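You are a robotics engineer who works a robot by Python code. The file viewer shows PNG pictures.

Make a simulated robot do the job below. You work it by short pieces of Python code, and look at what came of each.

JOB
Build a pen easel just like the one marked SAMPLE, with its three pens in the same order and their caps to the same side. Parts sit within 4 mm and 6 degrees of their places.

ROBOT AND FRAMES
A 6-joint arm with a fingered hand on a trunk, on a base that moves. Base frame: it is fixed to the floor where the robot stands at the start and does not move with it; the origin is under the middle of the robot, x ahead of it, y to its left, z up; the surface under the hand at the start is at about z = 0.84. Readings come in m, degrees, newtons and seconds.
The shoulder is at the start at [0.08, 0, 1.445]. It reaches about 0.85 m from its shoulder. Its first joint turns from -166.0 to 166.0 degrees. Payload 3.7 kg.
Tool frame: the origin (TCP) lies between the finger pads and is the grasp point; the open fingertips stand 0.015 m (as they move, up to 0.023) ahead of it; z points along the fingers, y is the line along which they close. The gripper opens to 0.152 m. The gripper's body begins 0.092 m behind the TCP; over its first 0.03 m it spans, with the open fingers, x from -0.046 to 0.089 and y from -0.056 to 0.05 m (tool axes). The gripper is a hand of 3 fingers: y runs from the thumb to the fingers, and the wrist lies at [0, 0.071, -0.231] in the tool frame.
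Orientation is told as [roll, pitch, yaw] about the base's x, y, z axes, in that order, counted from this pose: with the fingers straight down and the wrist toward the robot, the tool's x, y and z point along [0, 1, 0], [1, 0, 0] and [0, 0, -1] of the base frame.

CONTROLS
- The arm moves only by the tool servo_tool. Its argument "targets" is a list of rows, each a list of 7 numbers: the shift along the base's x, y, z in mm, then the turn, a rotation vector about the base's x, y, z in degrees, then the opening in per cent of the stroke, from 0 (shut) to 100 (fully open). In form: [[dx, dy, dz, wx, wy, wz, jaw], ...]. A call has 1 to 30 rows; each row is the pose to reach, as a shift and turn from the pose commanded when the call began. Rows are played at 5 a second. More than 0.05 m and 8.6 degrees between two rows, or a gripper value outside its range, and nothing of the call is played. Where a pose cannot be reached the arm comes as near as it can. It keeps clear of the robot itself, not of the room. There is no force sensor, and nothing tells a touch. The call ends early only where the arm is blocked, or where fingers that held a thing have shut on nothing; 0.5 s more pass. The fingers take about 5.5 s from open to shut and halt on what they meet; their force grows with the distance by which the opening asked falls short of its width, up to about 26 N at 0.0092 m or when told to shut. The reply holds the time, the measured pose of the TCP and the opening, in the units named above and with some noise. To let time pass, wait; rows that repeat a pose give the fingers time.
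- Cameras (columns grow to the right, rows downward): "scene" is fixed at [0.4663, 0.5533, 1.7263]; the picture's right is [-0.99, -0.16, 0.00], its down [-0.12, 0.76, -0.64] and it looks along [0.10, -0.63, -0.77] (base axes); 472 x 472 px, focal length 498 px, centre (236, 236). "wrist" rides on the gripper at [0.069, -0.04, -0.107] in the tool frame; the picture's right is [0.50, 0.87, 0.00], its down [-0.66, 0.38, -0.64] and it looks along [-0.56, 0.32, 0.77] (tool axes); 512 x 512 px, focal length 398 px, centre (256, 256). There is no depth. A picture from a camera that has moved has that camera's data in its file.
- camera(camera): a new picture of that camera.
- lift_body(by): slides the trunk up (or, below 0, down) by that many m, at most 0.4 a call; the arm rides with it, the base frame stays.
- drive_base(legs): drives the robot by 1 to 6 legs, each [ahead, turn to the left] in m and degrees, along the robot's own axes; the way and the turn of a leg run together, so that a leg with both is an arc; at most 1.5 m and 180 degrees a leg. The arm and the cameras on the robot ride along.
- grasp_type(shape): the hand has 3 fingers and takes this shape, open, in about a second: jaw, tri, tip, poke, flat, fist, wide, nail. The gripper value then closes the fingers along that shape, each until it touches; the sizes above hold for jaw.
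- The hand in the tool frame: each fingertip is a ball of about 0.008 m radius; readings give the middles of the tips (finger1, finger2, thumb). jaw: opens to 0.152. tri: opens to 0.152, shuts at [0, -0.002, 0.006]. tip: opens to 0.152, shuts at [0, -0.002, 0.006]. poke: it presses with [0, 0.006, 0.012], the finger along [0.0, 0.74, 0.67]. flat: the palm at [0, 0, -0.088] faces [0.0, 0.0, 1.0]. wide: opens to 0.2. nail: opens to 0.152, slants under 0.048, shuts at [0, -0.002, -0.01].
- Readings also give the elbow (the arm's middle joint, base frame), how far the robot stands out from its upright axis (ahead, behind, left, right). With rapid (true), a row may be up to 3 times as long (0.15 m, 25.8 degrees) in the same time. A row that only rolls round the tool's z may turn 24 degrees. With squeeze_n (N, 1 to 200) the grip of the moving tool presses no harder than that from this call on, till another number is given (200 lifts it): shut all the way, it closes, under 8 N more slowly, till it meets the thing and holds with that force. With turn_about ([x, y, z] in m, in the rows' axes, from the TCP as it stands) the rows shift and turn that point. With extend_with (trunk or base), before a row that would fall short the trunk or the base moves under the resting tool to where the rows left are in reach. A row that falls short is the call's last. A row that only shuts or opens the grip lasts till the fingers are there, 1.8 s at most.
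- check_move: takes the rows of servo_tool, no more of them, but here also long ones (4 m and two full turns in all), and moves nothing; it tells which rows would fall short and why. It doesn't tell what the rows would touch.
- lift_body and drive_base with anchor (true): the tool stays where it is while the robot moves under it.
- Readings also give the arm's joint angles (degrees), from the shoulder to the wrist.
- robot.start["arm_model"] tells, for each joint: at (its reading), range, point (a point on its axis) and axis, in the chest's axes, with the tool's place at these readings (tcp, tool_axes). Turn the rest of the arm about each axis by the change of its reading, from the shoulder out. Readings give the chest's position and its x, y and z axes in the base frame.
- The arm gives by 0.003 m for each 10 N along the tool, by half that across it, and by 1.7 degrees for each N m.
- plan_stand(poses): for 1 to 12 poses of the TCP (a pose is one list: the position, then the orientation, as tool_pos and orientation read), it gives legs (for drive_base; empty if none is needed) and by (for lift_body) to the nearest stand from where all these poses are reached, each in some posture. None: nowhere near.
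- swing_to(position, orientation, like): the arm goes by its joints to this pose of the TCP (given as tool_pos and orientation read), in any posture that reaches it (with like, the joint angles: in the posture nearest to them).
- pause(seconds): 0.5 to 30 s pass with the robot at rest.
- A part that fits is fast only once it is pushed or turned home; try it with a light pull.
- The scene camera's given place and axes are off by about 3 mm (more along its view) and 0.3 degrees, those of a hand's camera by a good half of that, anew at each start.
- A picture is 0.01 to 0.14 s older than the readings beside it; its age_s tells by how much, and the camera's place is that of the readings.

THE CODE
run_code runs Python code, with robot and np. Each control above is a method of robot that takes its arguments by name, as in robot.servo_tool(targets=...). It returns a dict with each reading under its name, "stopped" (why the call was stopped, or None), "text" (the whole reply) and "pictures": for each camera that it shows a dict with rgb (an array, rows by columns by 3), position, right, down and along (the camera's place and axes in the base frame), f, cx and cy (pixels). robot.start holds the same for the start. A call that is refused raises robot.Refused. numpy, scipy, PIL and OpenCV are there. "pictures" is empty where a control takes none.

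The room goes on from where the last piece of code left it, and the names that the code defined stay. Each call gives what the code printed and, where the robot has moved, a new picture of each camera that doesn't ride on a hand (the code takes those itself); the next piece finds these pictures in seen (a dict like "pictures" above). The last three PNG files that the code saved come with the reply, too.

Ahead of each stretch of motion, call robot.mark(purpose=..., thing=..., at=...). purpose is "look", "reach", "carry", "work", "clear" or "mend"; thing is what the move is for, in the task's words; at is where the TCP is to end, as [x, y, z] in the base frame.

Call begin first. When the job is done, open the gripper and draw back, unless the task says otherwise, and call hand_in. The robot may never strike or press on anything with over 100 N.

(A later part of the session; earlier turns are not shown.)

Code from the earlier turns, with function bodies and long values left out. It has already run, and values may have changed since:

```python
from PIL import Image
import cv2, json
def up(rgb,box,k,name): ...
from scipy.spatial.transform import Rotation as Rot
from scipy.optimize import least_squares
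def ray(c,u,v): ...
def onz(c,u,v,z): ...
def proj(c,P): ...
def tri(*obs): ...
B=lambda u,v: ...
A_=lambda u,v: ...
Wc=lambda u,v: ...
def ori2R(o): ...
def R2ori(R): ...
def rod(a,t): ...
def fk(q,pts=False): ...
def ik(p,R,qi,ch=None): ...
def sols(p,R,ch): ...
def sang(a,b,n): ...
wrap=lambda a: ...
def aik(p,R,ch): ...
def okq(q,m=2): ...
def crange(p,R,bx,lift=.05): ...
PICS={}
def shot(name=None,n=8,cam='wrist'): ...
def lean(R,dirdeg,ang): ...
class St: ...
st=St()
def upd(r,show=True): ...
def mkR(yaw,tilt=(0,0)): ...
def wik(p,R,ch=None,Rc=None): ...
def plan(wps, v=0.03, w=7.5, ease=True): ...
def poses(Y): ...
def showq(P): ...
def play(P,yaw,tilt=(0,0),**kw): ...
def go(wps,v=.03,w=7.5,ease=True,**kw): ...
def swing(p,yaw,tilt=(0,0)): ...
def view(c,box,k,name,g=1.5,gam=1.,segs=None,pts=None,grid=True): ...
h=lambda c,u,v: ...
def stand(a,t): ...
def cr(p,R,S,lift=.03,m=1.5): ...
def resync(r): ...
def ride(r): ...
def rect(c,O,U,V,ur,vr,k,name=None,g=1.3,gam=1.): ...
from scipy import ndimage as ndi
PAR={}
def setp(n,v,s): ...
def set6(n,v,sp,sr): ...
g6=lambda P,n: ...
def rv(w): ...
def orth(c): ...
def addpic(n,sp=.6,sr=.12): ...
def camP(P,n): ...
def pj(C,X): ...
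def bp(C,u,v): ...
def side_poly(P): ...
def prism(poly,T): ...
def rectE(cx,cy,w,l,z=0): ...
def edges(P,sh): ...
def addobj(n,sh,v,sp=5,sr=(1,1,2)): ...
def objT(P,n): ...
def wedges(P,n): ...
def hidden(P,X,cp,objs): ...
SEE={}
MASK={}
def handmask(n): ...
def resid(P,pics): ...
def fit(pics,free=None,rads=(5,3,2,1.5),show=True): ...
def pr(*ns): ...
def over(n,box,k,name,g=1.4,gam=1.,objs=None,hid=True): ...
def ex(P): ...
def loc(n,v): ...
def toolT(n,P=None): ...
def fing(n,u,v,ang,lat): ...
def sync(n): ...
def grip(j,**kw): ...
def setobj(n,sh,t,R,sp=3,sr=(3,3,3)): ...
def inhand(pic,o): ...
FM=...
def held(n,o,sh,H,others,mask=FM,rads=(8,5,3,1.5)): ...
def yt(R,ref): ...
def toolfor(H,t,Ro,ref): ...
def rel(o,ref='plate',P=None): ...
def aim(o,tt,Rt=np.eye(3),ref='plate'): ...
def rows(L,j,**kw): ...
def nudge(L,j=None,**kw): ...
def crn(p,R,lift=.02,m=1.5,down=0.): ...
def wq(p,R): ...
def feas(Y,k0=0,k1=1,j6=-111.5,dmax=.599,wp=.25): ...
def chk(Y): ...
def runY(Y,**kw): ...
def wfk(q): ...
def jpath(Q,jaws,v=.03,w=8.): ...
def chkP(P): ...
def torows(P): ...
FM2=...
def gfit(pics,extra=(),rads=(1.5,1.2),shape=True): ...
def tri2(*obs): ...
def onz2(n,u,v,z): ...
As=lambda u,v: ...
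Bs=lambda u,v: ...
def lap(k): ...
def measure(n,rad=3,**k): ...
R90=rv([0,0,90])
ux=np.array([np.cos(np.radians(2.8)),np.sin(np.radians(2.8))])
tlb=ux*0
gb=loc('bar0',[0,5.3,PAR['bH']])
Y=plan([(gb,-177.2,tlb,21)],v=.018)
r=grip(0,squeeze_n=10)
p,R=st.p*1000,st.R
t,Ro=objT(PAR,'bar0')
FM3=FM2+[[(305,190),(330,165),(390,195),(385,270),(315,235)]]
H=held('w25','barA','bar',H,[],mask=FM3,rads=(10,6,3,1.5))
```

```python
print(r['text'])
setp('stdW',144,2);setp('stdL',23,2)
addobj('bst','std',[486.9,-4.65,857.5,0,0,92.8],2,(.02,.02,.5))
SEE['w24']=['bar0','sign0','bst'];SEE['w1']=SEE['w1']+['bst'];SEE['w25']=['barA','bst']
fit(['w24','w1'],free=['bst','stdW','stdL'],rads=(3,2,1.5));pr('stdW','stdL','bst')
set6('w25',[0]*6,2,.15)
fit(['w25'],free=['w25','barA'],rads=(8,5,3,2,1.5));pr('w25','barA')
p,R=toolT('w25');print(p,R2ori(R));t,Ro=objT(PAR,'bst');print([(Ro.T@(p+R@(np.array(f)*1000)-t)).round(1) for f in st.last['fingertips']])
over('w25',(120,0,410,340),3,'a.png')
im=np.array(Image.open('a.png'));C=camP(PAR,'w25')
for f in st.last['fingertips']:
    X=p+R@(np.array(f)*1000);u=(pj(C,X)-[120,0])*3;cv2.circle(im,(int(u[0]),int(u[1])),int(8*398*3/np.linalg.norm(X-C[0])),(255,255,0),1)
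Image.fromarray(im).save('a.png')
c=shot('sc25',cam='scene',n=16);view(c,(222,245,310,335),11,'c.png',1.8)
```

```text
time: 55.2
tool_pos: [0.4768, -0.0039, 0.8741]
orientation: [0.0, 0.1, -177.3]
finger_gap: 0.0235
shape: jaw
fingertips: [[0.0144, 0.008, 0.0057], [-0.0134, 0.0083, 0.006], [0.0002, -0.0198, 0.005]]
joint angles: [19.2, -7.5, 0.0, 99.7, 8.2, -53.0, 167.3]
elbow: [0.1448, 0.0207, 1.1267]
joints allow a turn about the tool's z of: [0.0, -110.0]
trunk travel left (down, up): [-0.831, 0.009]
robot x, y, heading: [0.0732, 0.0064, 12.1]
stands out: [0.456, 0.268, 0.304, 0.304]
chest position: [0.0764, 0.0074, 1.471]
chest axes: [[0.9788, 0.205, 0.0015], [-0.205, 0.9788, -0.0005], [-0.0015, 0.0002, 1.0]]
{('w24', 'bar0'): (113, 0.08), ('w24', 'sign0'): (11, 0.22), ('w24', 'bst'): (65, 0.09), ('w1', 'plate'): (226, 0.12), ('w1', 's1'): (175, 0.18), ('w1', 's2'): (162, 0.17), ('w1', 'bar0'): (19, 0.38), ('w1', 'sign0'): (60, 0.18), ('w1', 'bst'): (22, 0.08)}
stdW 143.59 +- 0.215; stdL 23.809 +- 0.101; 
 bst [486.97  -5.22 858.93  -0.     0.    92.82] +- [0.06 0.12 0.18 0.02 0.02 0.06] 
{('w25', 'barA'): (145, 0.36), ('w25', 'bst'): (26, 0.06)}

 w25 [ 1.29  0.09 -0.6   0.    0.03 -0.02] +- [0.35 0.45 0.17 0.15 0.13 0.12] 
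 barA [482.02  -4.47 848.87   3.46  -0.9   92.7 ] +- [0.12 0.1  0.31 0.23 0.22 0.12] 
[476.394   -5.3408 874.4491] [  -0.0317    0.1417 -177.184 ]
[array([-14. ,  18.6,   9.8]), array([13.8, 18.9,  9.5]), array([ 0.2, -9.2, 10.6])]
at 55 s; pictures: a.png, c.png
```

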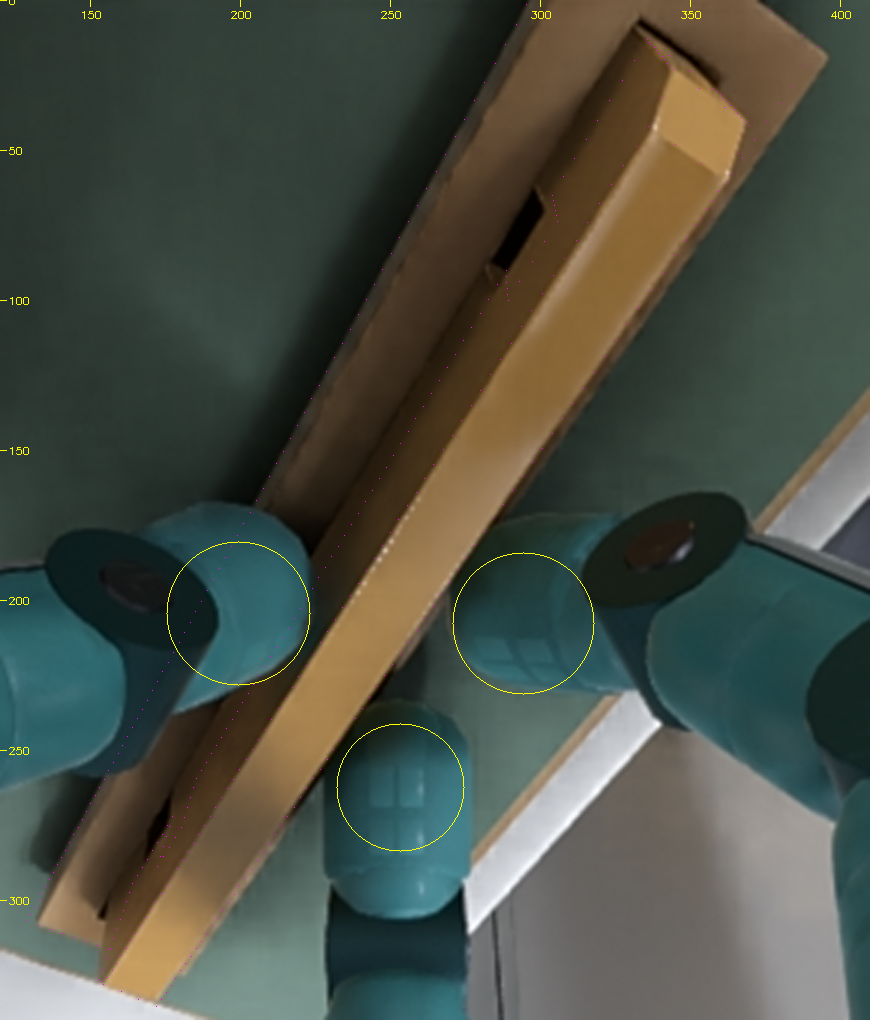

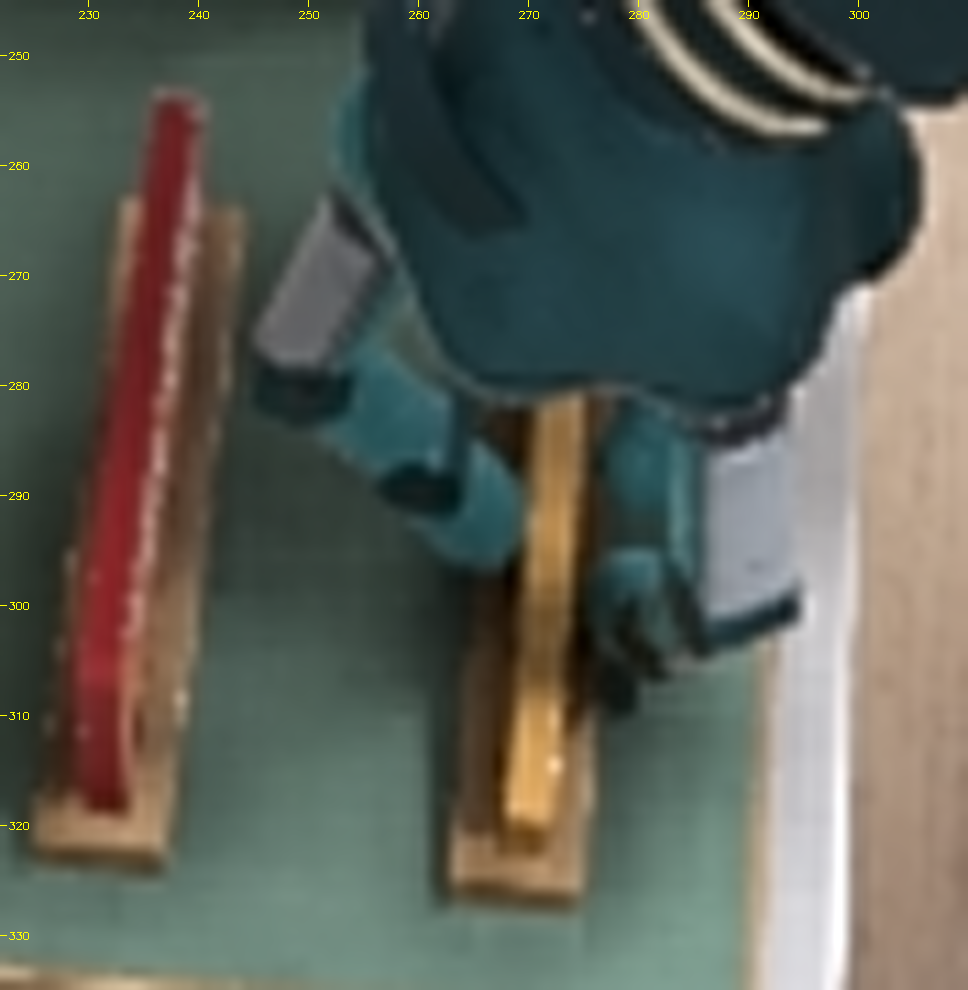

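```python
robot.mark(purpose='mend',thing='wooden front bar',at=(st.p+[.001,0,.004]).tolist())
p=st.p.copy()
r=play([(p,st.R,21.),(p+[.0008,0,.004],st.R,21.)],st.yaw,st.tilt)
c=shot('w26');addpic('w26',1.,.15);SEE['w26']=['bst','bar0'];MASK['w26']=MASK['w12']
fit(['w26'],free=['w26'],rads=(8,5,3,1.5));p,R=toolT('w26');print(p,R2ori(R))
over('w26',(120,0,410,340),3,'a.png')
```

```text
stopped None t 56.5 pos [0.4804, -0.0053, 0.8768] cmd [ 0.4824 -0.0049  0.8777] ori [0.0, 0.0, -177.4] gap 0.033 
 tips [[0.0208, 0.0124, 0.0058], [-0.0218, 0.0113, 0.0057], [-0.0003, -0.0247, 0.0066]] q [ 19.1  -7.2 100.2   7.8 -53.7 167.6] chest [0.0772 0.0084 1.4714]
{('w26', 'bst'): (54, 0.22), ('w26', 'bar0'): (127, 0.14)}
[480.9467  -6.0443 877.6277] [   0.2505    0.1308 -177.228 ]
at 57 s; pictures: scene, a.png
```

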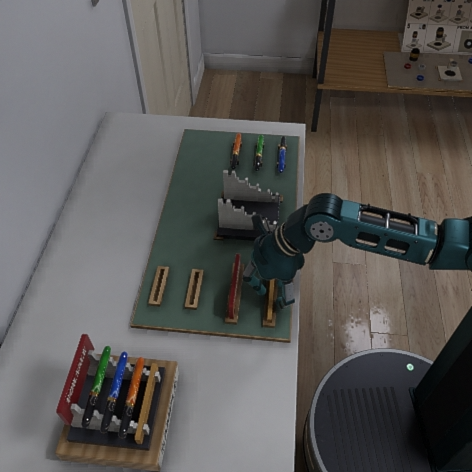

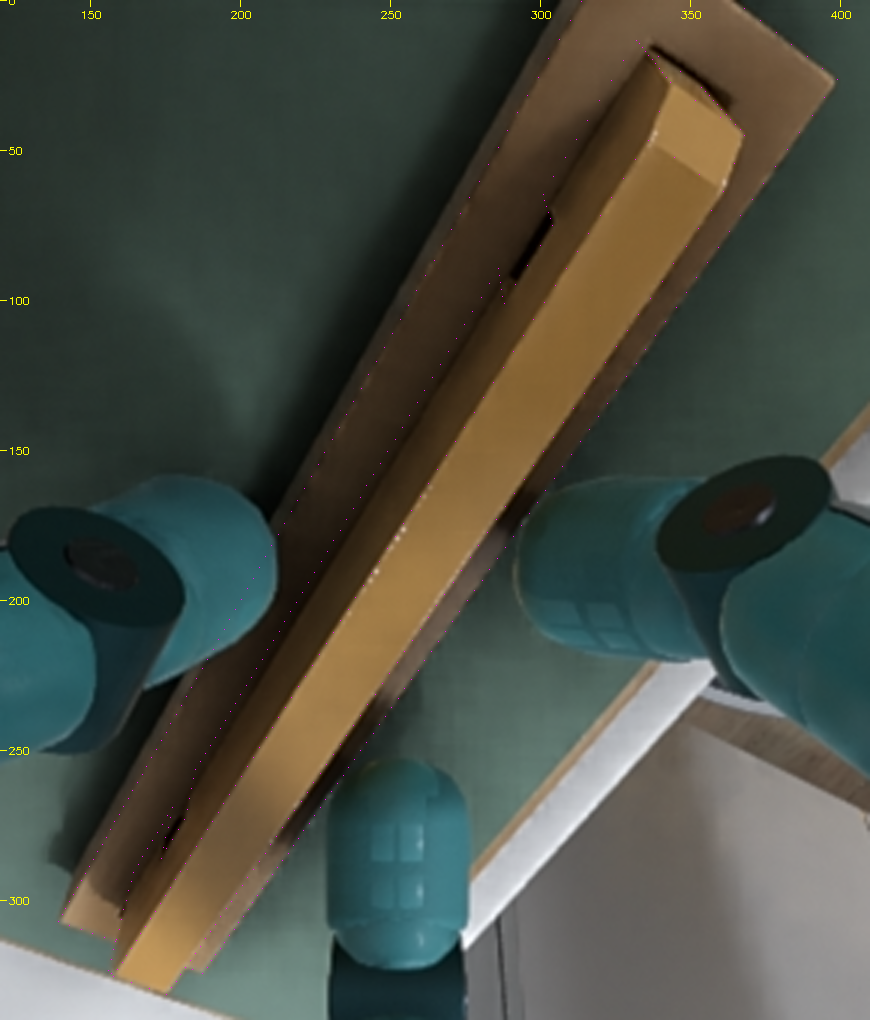

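```python
robot.mark(purpose='reach',thing='wooden front bar',at=st.p.tolist())
H=inhand('w26','bar0')
r=grip(0,squeeze_n=10)
c=shot('w27');view(c,(120,0,410,360),3,'a.png')
```

```text
stopped None t 57.8 pos [0.4801, -0.0051, 0.8773] cmd [ 0.4824 -0.0049  0.8777] ori [0.1, -0.1, -177.2] gap 0.0162 
 tips [[0.0079, 0.0056, 0.0015], [-0.018, 0.0105, 0.007], [-0.0006, -0.0171, 0.0071]] q [ 19.1  -7.1 100.2   7.9 -54.  167.4] chest [0.0768 0.0084 1.4714]
at 58 s; pictures: scene, a.png
```

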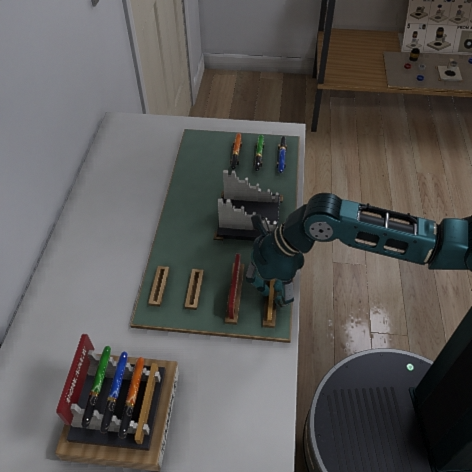

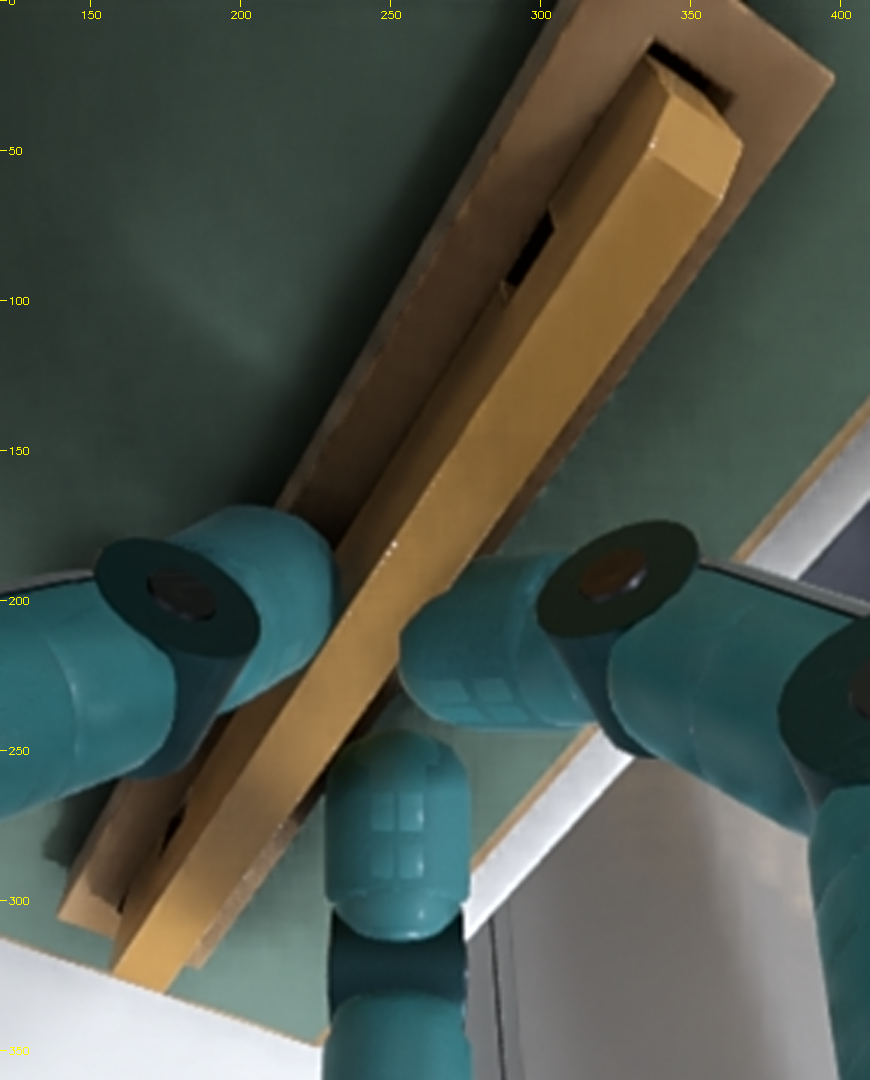

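```python
addpic('w27',1.,.15);SEE['w27']=['bst'];MASK['w27']=FM3
fit(['w27'],free=['w27'],rads=(8,5,3,1.5));p,R=toolT('w27');print(p,R2ori(R))
c=shot('sc27',cam='scene',n=24);addpic('sc27');SEE['sc27']=['bst','bar0','sign0']
def tipsover(n,box,k,name,p,R,tips,g=1.8):
    over(n,box,k,name,g);im=np.array(Image.open(name));C=camP(PAR,n)
    for f in tips:
        X=p+R@(np.array(f)*1000);u=(pj(C,X)-box[:2])*k;cv2.circle(im,(int(u[0]),int(u[1])),int(8*C[2]*k/np.linalg.norm(X-C[0])),(255,255,0),1)
    Image.fromarray(im).save(name)
tipsover('sc27',(240,265,300,330),15,'c.png',p,R,st.last['fingertips'],2.2);tipsover('w27',(140,140,360,330),5,'a.png',p,R,st.last['fingertips'])
tipsover('sc3',(150,235,230,300),12,'b.png',*toolT('w3'),[[0.0265, 0.0151, 0.0056], [-0.026, 0.0148, 0.006], [-0.0003, -0.0312, 0.0059]],1.8) if (addpic('sc3') or SEE.update(sc3=['s2']) or 1) else 0
```

```text
{('w27', 'bst'): (48, 0.11)}
[480.7409  -5.9262 877.8354] [   0.1114   -0.2053 -177.0224]
at 58 s; pictures: c.png, a.png, b.png
```

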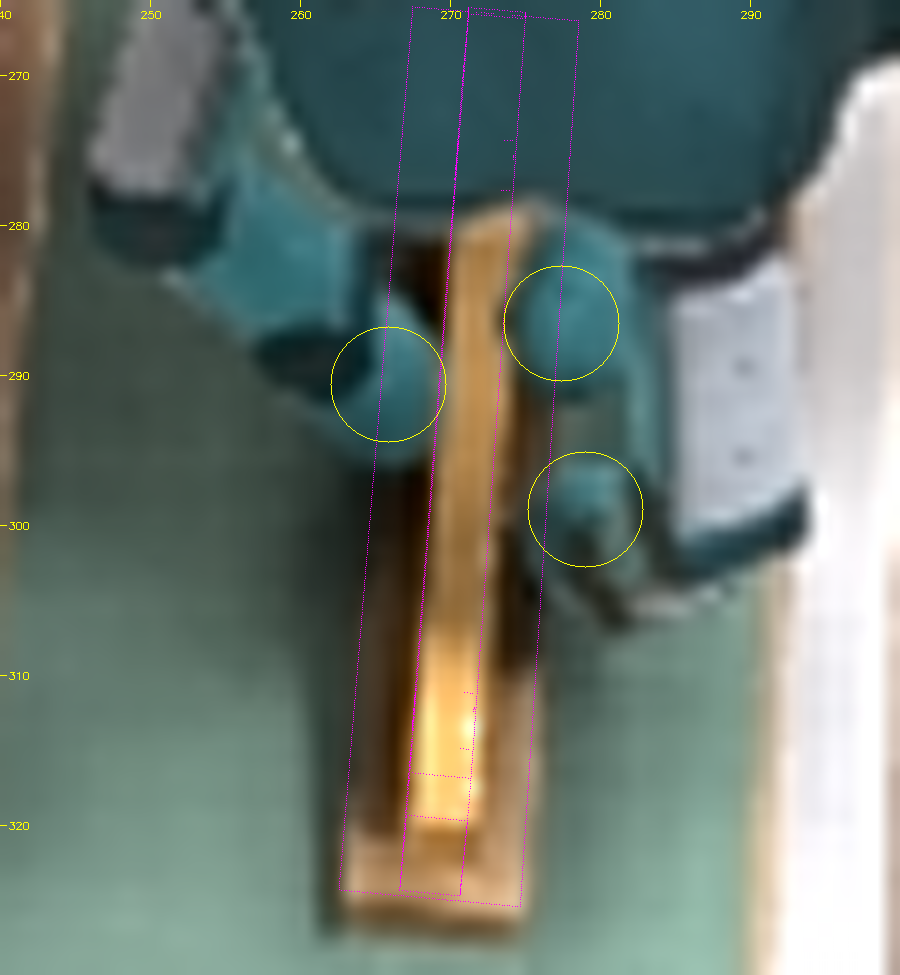

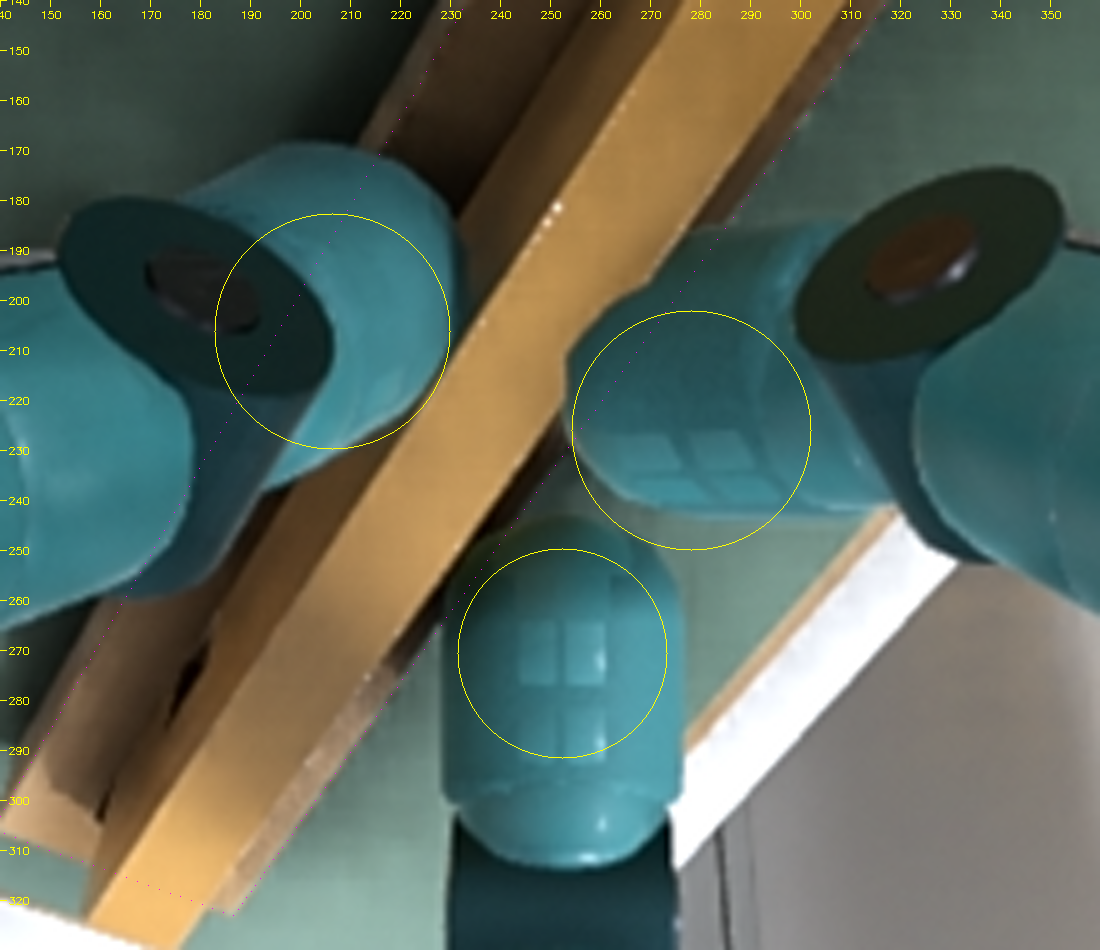

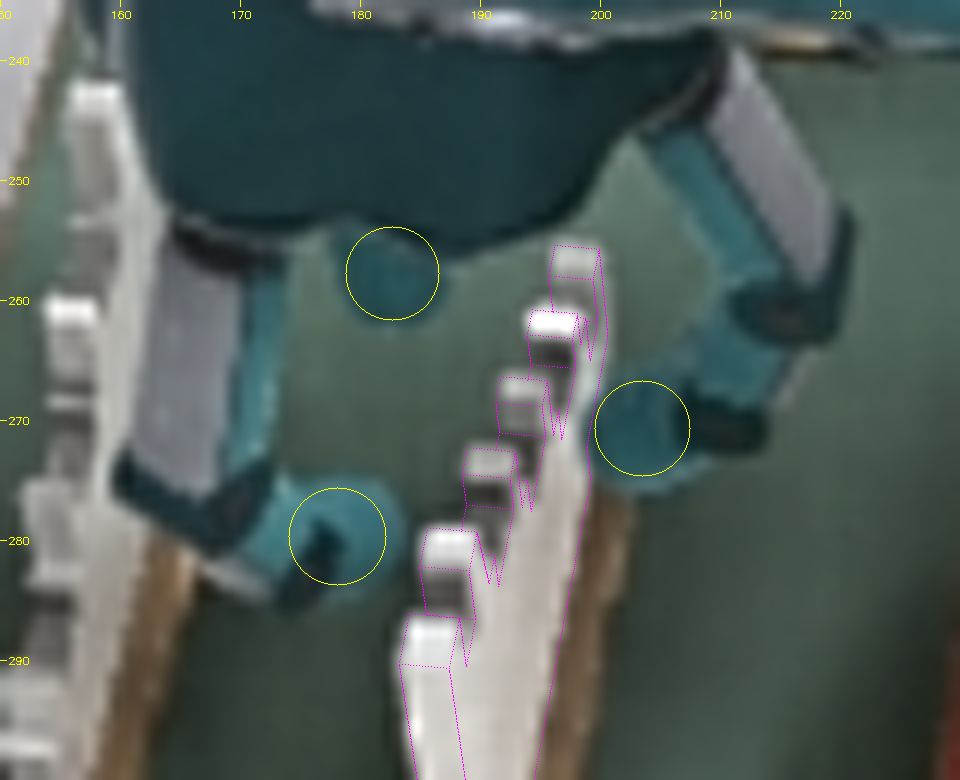

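```python
def rectP(n,O,U,V,ur,vr,k,g=1.6,gam=1.):
    C=camP(PAR,n);c=dict(rgb=PICS[n]['rgb'],position=C[0]/1000,right=C[1][:,0],down=C[1][:,1],along=C[1][:,2],f=C[2],cx=C[3],cy=C[3])
    return rect(c,np.array(O)/1000,U,V,ur,vr,k,None,g,gam)
def tipfit(n,ang,R0,a0,a1):
    c=PICS[n];p,R=toolT(n);C=camP(PAR,n);er=np.array([np.cos(np.radians(ang)),np.sin(np.radians(ang)),0])
    u0=pj(C,p+R@(er*R0+[0,0,11]));T=(c['sm'][...,2]-c['sm'][...,0]);pts=[]
    for a in np.radians(np.arange(a0,a1,6)):
        rr=np.arange(14,40,.25);q=u0+rr[:,None]*[np.cos(a),np.sin(a)];v=ndi.map_coordinates(T,[q[:,1]-.5,q[:,0]-.5],order=1);pts.append(q[2+np.argmin(v[4:]-v[:-4])])
    D=np.array([bp(C,*q)[1] for q in pts])
    def f(x):
        X=p+R@(er*x[0]+[0,0,x[1]])-C[0];return np.linalg.norm(np.cross(D,X),axis=1)-x[2]
    s_=least_squares(f,[R0,11,9],loss='soft_l1',f_scale=.1);return s_.x.round(2),np.abs(s_.fun).max().round(2)
for n,Rt,Rf in (('w3',31.2,30.5),('w24',26.9,26.1),('w12',26.4,26.5)):
    print(n,Rt,tipfit(n,-90,Rt,-95,45),Rf,tipfit(n,30,Rf,135,275))
view(PICS['w3'],(95,135,215,255),8,'a.png',2)
```

```text
w3 31.2 (array([31.96,  8.97,  9.52]), np.float64(0.27)) 30.5 (array([30.51,  9.74,  9.29]), np.float64(0.32))
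w24 26.9 (array([27.9 , 10.21,  9.36]), np.float64(0.29)) 26.1 (array([28.08,  9.84,  9.34]), np.float64(0.23))
w12 26.4 (array([25.82, 12.58,  8.54]), np.float64(1.12)) 26.5 (array([27.82, 11.78,  8.72]), np.float64(1.02))
at 58 s; pictures: a.png
```

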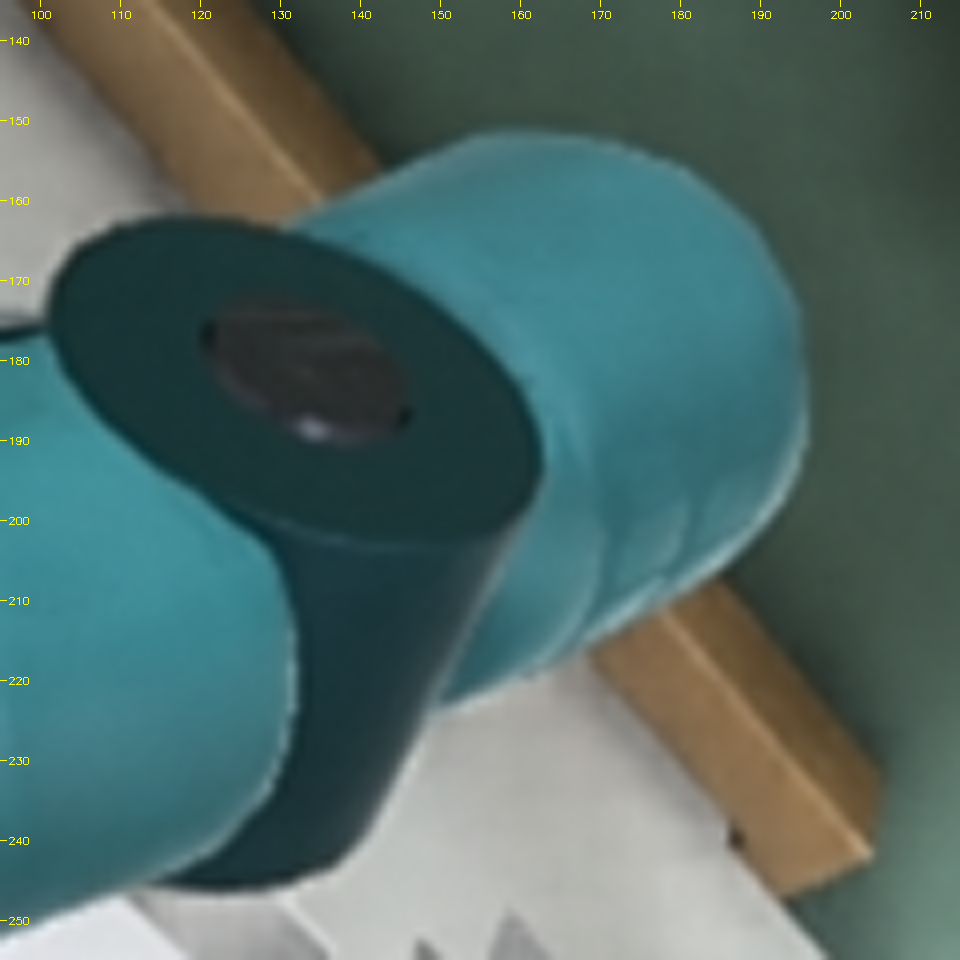

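```python
robot.mark(purpose='carry',thing='wooden front bar',at=loc('plate',[-58,0,31]).tolist())
p=st.p.copy()
r=play([(p+[0,0,.002],st.R,0.),(p+[0,0,.0035],st.R,0.)],st.yaw,st.tilt)
c=shot('w28');view(c,(120,0,410,360),3,'a.png')
```

```text
stopped None t 58.4 pos [0.4804, -0.0054, 0.878] cmd [ 0.4824 -0.0049  0.8812] ori [0.2, -0.4, -177.2] gap 0.016 
 tips [[0.0077, 0.006, 0.0009], [-0.018, 0.0105, 0.007], [-0.0006, -0.0171, 0.0071]] q [ 18.9  -7.1 100.5   7.5 -54.4 167.8] chest [0.0789 0.0083 1.4709]
at 58 s; pictures: scene, a.png
```

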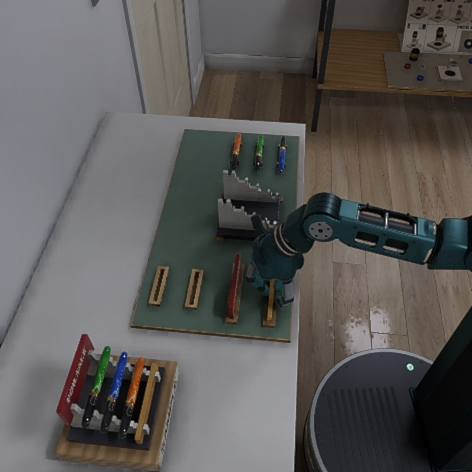

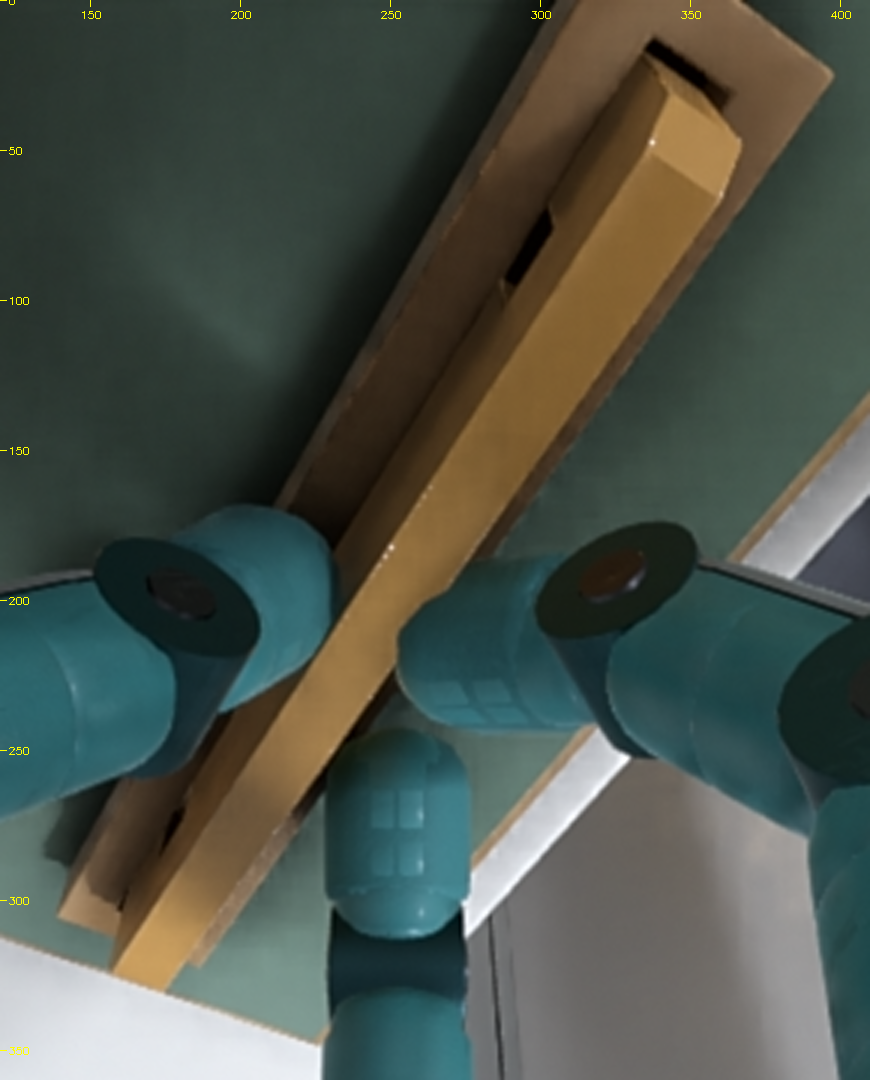

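```python
robot.mark(purpose='mend',thing='wooden front bar',at=st.p.tolist())
r=grip(21)
c=shot('w29');addpic('w29',1.,.15);SEE['w29']=['bst','bar0'];MASK['w29']=MASK['w12']
fit(['w29'],free=['w29'],rads=(8,5,3,1.5));p,R=toolT('w29');print(p,R2ori(R))
over('w29',(120,0,410,340),3,'a.png')
```

```text
stopped None t 59.5 pos [0.4808, -0.0045, 0.8808] cmd [ 0.4824 -0.0049  0.8812] ori [0.3, -0.1, -177.3] gap 0.0311 
 tips [[0.0211, 0.0121, 0.0062], [-0.0215, 0.0126, 0.006], [-0.0003, -0.0237, 0.0069]] q [ 18.8  -7.  100.9   7.4 -54.6 168.2] chest [0.0784 0.0084 1.4711]
{('w29', 'bst'): (43, 0.37), ('w29', 'bar0'): (126, 0.18)}
[481.3709  -3.6505 880.259 ] [   0.2123   -0.0621 -177.389 ]
at 59 s; pictures: scene, a.png
```

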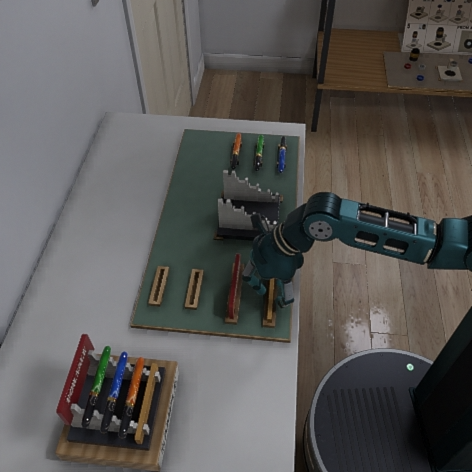

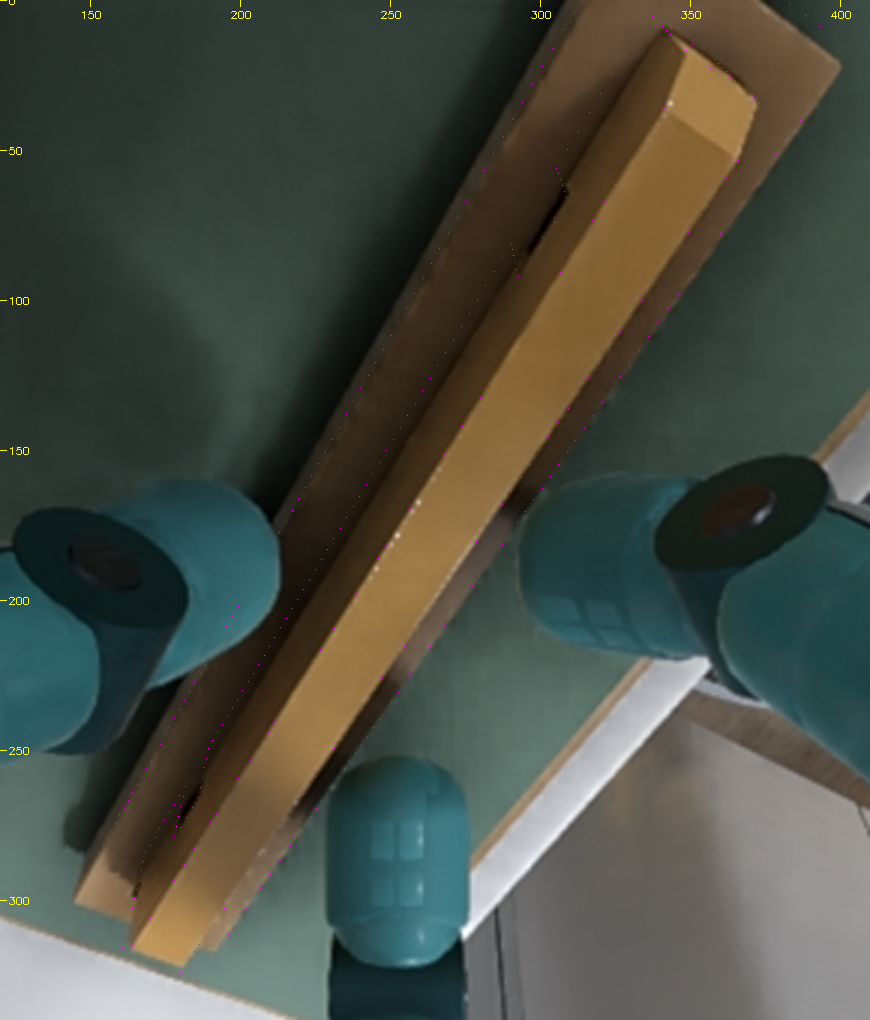

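```python
robot.mark(purpose='reach',thing='wooden front bar',at=(st.p+[.001,0,0]).tolist())
p=st.p+[.0012,-.0005,0]
r=play([(p,st.R,17.5),(p,st.R,8.2)],st.yaw,st.tilt,squeeze_n=8)
c=shot('w30');view(c,(120,0,410,360),3,'a.png')
```

```text
stopped None t 61.1 pos [0.4823, -0.0051, 0.8802] cmd [ 0.4836 -0.0054  0.8812] ori [0.3, -0.2, -177.3] gap 0.0133 
 tips [[0.01, 0.0068, 0.0047], [-0.011, 0.0068, 0.005], [-0.0002, -0.0148, 0.0062]] q [ 19.   -6.8 100.7   7.6 -54.7 167.9] chest [0.0784 0.0084 1.4711]
at 61 s; pictures: scene, a.png
```

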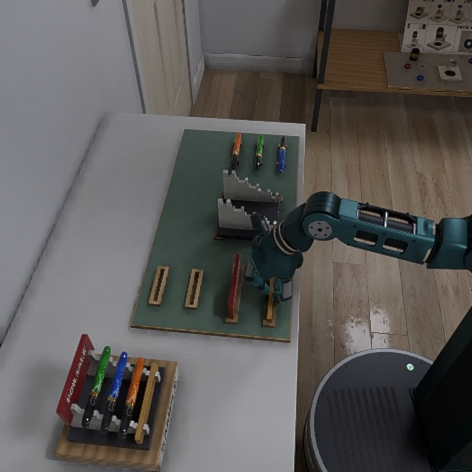

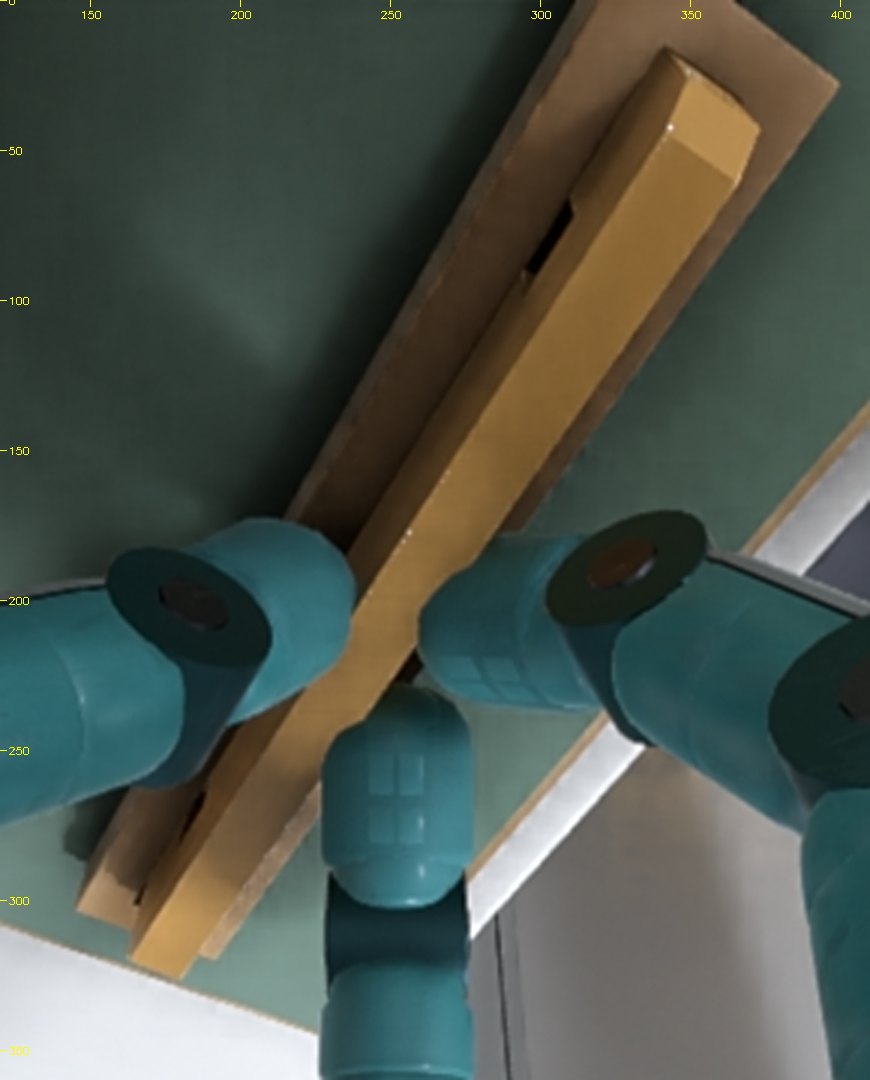

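```python
robot.mark(purpose='carry',thing='wooden front bar',at=loc('plate',[-57,0,33]).tolist())
H=inhand('w29','bar0');H=(H[0]+[0,1.2,0],H[1])
r=go([(st.p+[0,0,.012],st.yaw,st.tilt,st.jaw)],v=.008)
FM4=[[(0,240),(20,190),(150,190),(160,178),(210,168),(240,185),(240,225),(190,275),(110,295),(110,512),(0,512)],[(256,200),(275,178),(350,165),(390,195),(475,200),(512,330),(512,512),(400,512),(385,270),(262,235)],[(224,240),(275,225),(280,465),(218,465)],FM[3]]
H=held('w31','barB','bar',H,['bst'],mask=FM4,rads=(10,6,3,1.5));print(H)
over('w31',(120,0,410,360),3,'a.png')
```

```text
stopped None t 62.4 pos [0.482, -0.0063, 0.8916] cmd [ 0.4836 -0.0054  0.8932] ori [0.3, -0.2, -177.3] gap 0.0134 
 tips [[0.0104, 0.0051, 0.004], [-0.0098, 0.0063, 0.0034], [-0.0002, -0.0148, 0.0062]] q [ 19.   -6.9 103.2   7.4 -57.1 168.3] chest [0.0784 0.0085 1.4711]
{('w31', 'bst'): (27, 0.06), ('w31', 'barB'): (136, 0.26)}

 w31 [ 1.06  0.3  -0.52 -0.04  0.1   0.02] +- [0.28 0.34 0.17 0.1  0.1  0.1 ] 
 barB [486.98  -6.19 862.65  -1.3    0.6   92.85] +- [0.12 0.1  0.32 0.2  0.2  0.12] 
in-hand change [-0.9099 -1.4645 -1.1517] [-1.3672  0.5529 -0.1558]
(array([ 0.2282, -5.7847, 29.3227]), array([[-1.    ,  0.0012, -0.008 ],
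       [ 0.0009,  0.9996,  0.027 ],
       [ 0.008 ,  0.0269, -0.9996]]))
at 62 s; pictures: scene, a.png
```

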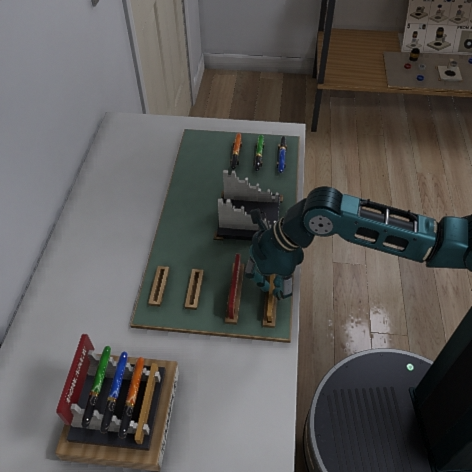

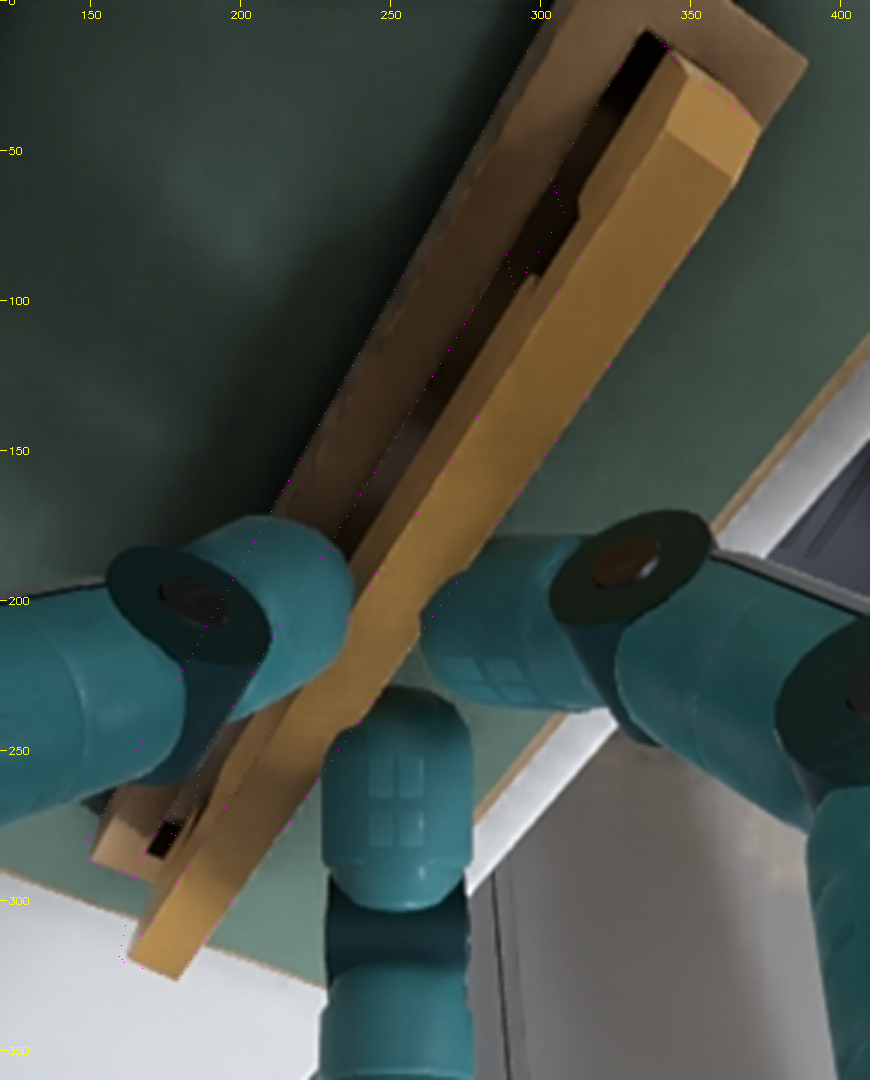

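```python
t,Ro=objT(PAR,'barB');top=t+Ro@[0,0,24];Rn=Ro@rv([7,0,0]);setobj('barB','bar',top-Rn@[0,0,24],Rn,4,(4,4,4))
fit(['w31'],free=['w31','barB','bn','bw'],rads=(3,2,1.5,1.2));pr('barB','bn','bw');H=inhand('w31','barB');print(H,H[0]+H[1]@[0,0,24])
over('w31',(260,0,390,140),7,'a.png',2.2);over('w31',(145,215,245,335),8,'b.png',2.2)
```

```text
{('w31', 'bst'): (29, 0.06), ('w31', 'barB'): (158, 0.09)}

 barB [483.36  -5.91 861.76   6.49  -0.11  92.75] +- [0.11 0.07 0.26 0.16 0.15 0.11] bn 10.664 +- 0.439; bw 9.119 +- 0.292; 
(array([-0.2332, -2.1868, 30.2375]), array([[-1.    , -0.0003,  0.0044],
       [-0.0007,  0.9941, -0.1088],
       [-0.0044, -0.1088, -0.9941]])) [-0.1267 -4.7969  6.38  ]
at 62 s; pictures: a.png, b.png
```

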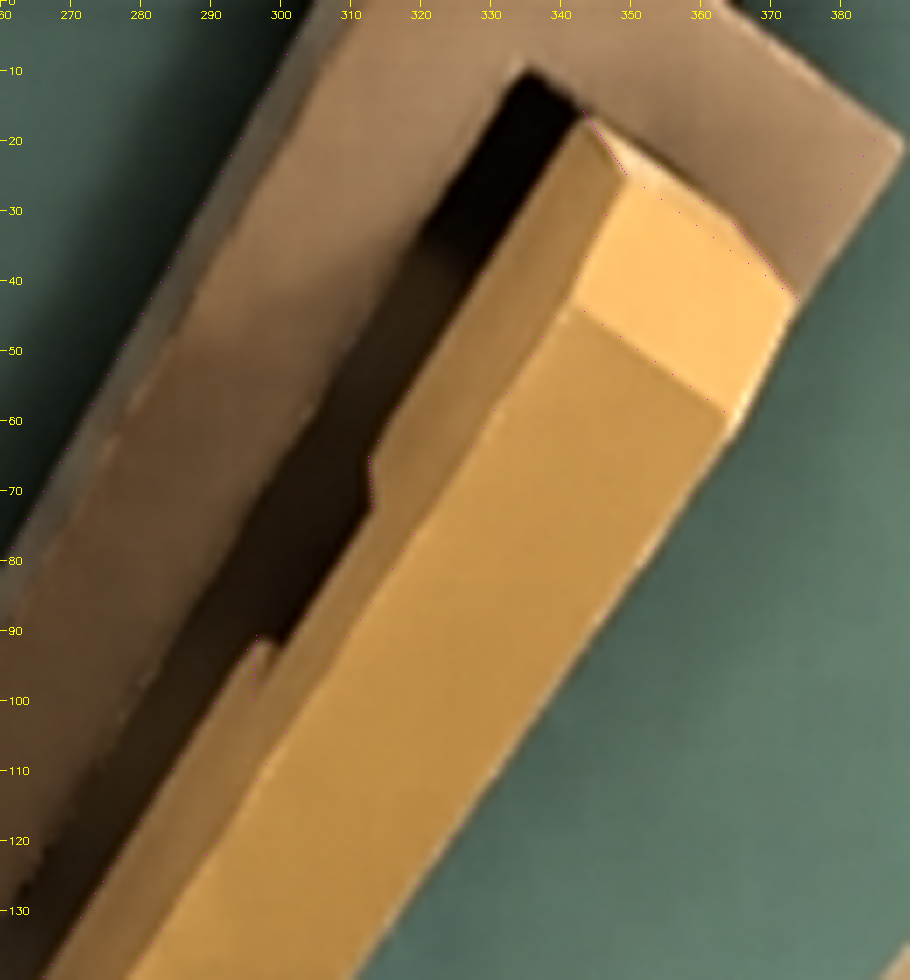

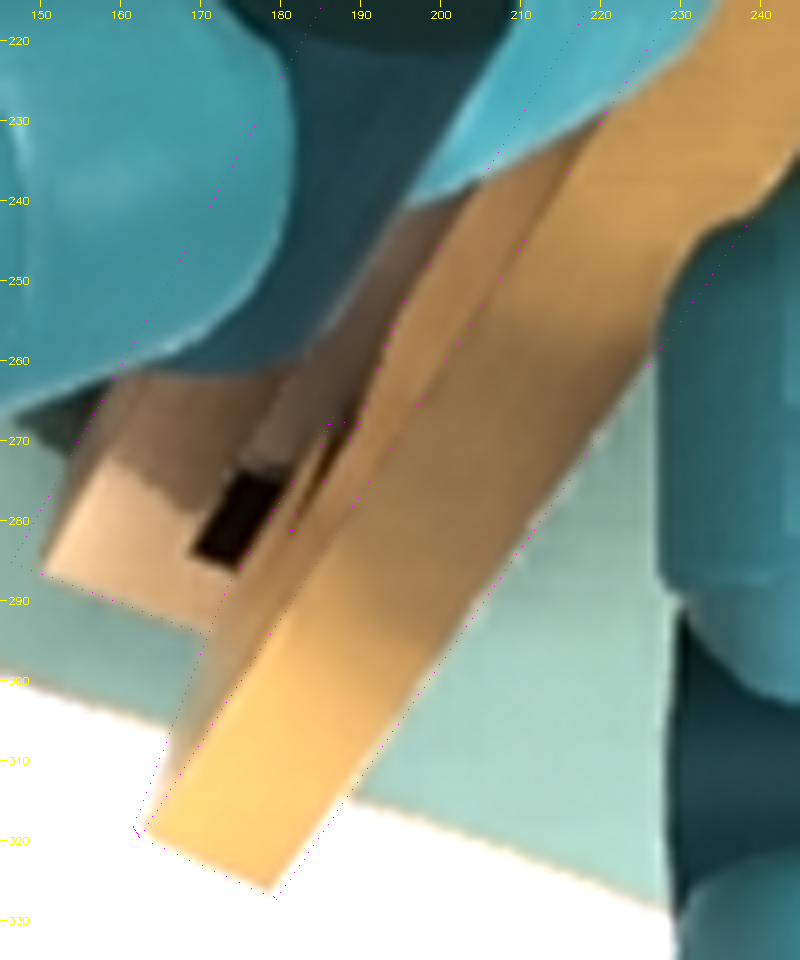

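```python
Rp=objT(PAR,'plate')[1];xb=(PAR['sb0']+PAR['sb1'])/2-64+.4;print(xb)
p,y,tl=toolfor(H,loc('plate',[xb,0,33])*1000,Rp@R90,-177);print(p,y,tl)
Y=plan([(np.array([.49,-.075,.94]),y,tl*.5,st.jaw),(p+[-.002,.025,.012],y,tl,st.jaw),(p,y,tl,st.jaw)],v=.025);showq(poses(Y));assert chk(Y)
r=runY(Y)
H=held('w32','barC','bar',H,['plate','R','L'],mask=FM4,rads=(8,5,3,1.5))
def relb(o):
    t,R=objT(PAR,o);t0,R0=objT(PAR,'plate');return (R0.T@(t-t0)).round(2),Rot.from_matrix(R0.T@R@R90.T).as_rotvec(degrees=True).round(2)
print(relb('barC'))
over('w32',(0,0,512,400),2,'a.png')
```

```text
-52.573557960530906
[ 0.5043 -0.2186  0.9253] -177.20932317907264 [ 0.0524 -6.2478]
[ 0.4841 -0.0117  0.8998] [   0.     0.3 -177.2] 8.2 [ 20.7  -6.8 104.8   8.8 -58.6 166.4] 
[ 0.4853 -0.0246  0.9128] [   0.     1.  -177.2] 8.2 [ 23.6  -6.6 107.2  10.9 -61.  163.6] 
[ 0.4869 -0.0421  0.9275] [   0.1    1.8 -177.2] 8.2 [ 27.4  -6.  109.6  13.5 -63.9 160. ] 
[ 0.4888 -0.0622  0.938 ] [   0.1    2.7 -177.2] 8.2 [ 31.7  -5.  110.6  16.5 -66.2 156. ] 
[ 0.491  -0.0848  0.94  ] [   0.1    3.5 -177.2] 8.2 [ 36.2  -3.7 109.5  19.9 -66.9 151.4] 
[ 0.4934 -0.1076  0.9398] [   0.2    4.3 -177.2] 8.2 [ 40.5  -2.1 107.5  23.1 -67.3 146.9] 
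[ 0.4959 -0.1304  0.9395] [   0.2    5.  -177.2] 8.2 [ 44.4  -0.3 105.2  26.1 -67.8 142.8] 
[ 0.4983 -0.1532  0.939 ] [   0.2    5.7 -177.2] 8.2 [ 48.    1.8 102.4  28.8 -68.3 138.9] 
[ 0.5006 -0.176   0.9381] [   0.2    6.1 -177.2] 8.2 [ 51.2   4.2  99.2  31.1 -68.8 135.5] 
[ 0.5027 -0.1987  0.9363] [   0.3    6.2 -177.2] 8.2 [ 54.    6.8  95.4  32.9 -69.2 132.3] 
[ 0.5038 -0.2121  0.9293] [   0.3    6.2 -177.2] 8.2 [ 55.5   8.4  91.8  34.1 -68.4 129.8] 
[ 0.5043 -0.2186  0.9253] [   0.3    6.2 -177.2] 8.2 [ 56.2   9.2  89.9  34.7 -67.8 128.5] 
rows 12 max step 0.023 0.8
every row is in reach
fingertips at the last pose, as now bent (base frame): [[0.498, -0.229, 0.92], [0.497, -0.209, 0.92], [0.519, -0.218, 0.92]]
stopped None t 65.2 pos [0.5039, -0.2195, 0.9228] cmd [ 0.5043 -0.2186  0.9253] ori [0.5, 6.1, -177.2] gap 0.0129 
 tips [[0.011, 0.0067, 0.0055], [-0.0107, 0.007, 0.0048], [0.0002, -0.0157, 0.0062]] q [ 56.1   9.   89.9  34.5 -67.5 128.4] chest [0.0776 0.0073 1.4724]
{('w32', 'plate'): (31, 0.17), ('w32', 'R'): (204, 0.22), ('w32', 'L'): (15, 0.77), ('w32', 'barC'): (158, 0.11)}

 w32 [ 0.37 -0.29 -0.55 -0.02 -0.03 -0.06] +- [0.17 0.22 0.14 0.07 0.08 0.06] 
 barC [ 509.91 -218.62  894.17   -2.38    0.26   92.71] +- [0.08 0.07 0.24 0.15 0.13 0.08] 
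in-hand change [ 0.0346 -0.9525  0.5598] [-2.5245 -0.0106 -0.0215]
(array([-52.42,  -0.37,  31.72]), array([-0.27, -2.38, -0.05]))
at 65 s; pictures: scene, a.png
```

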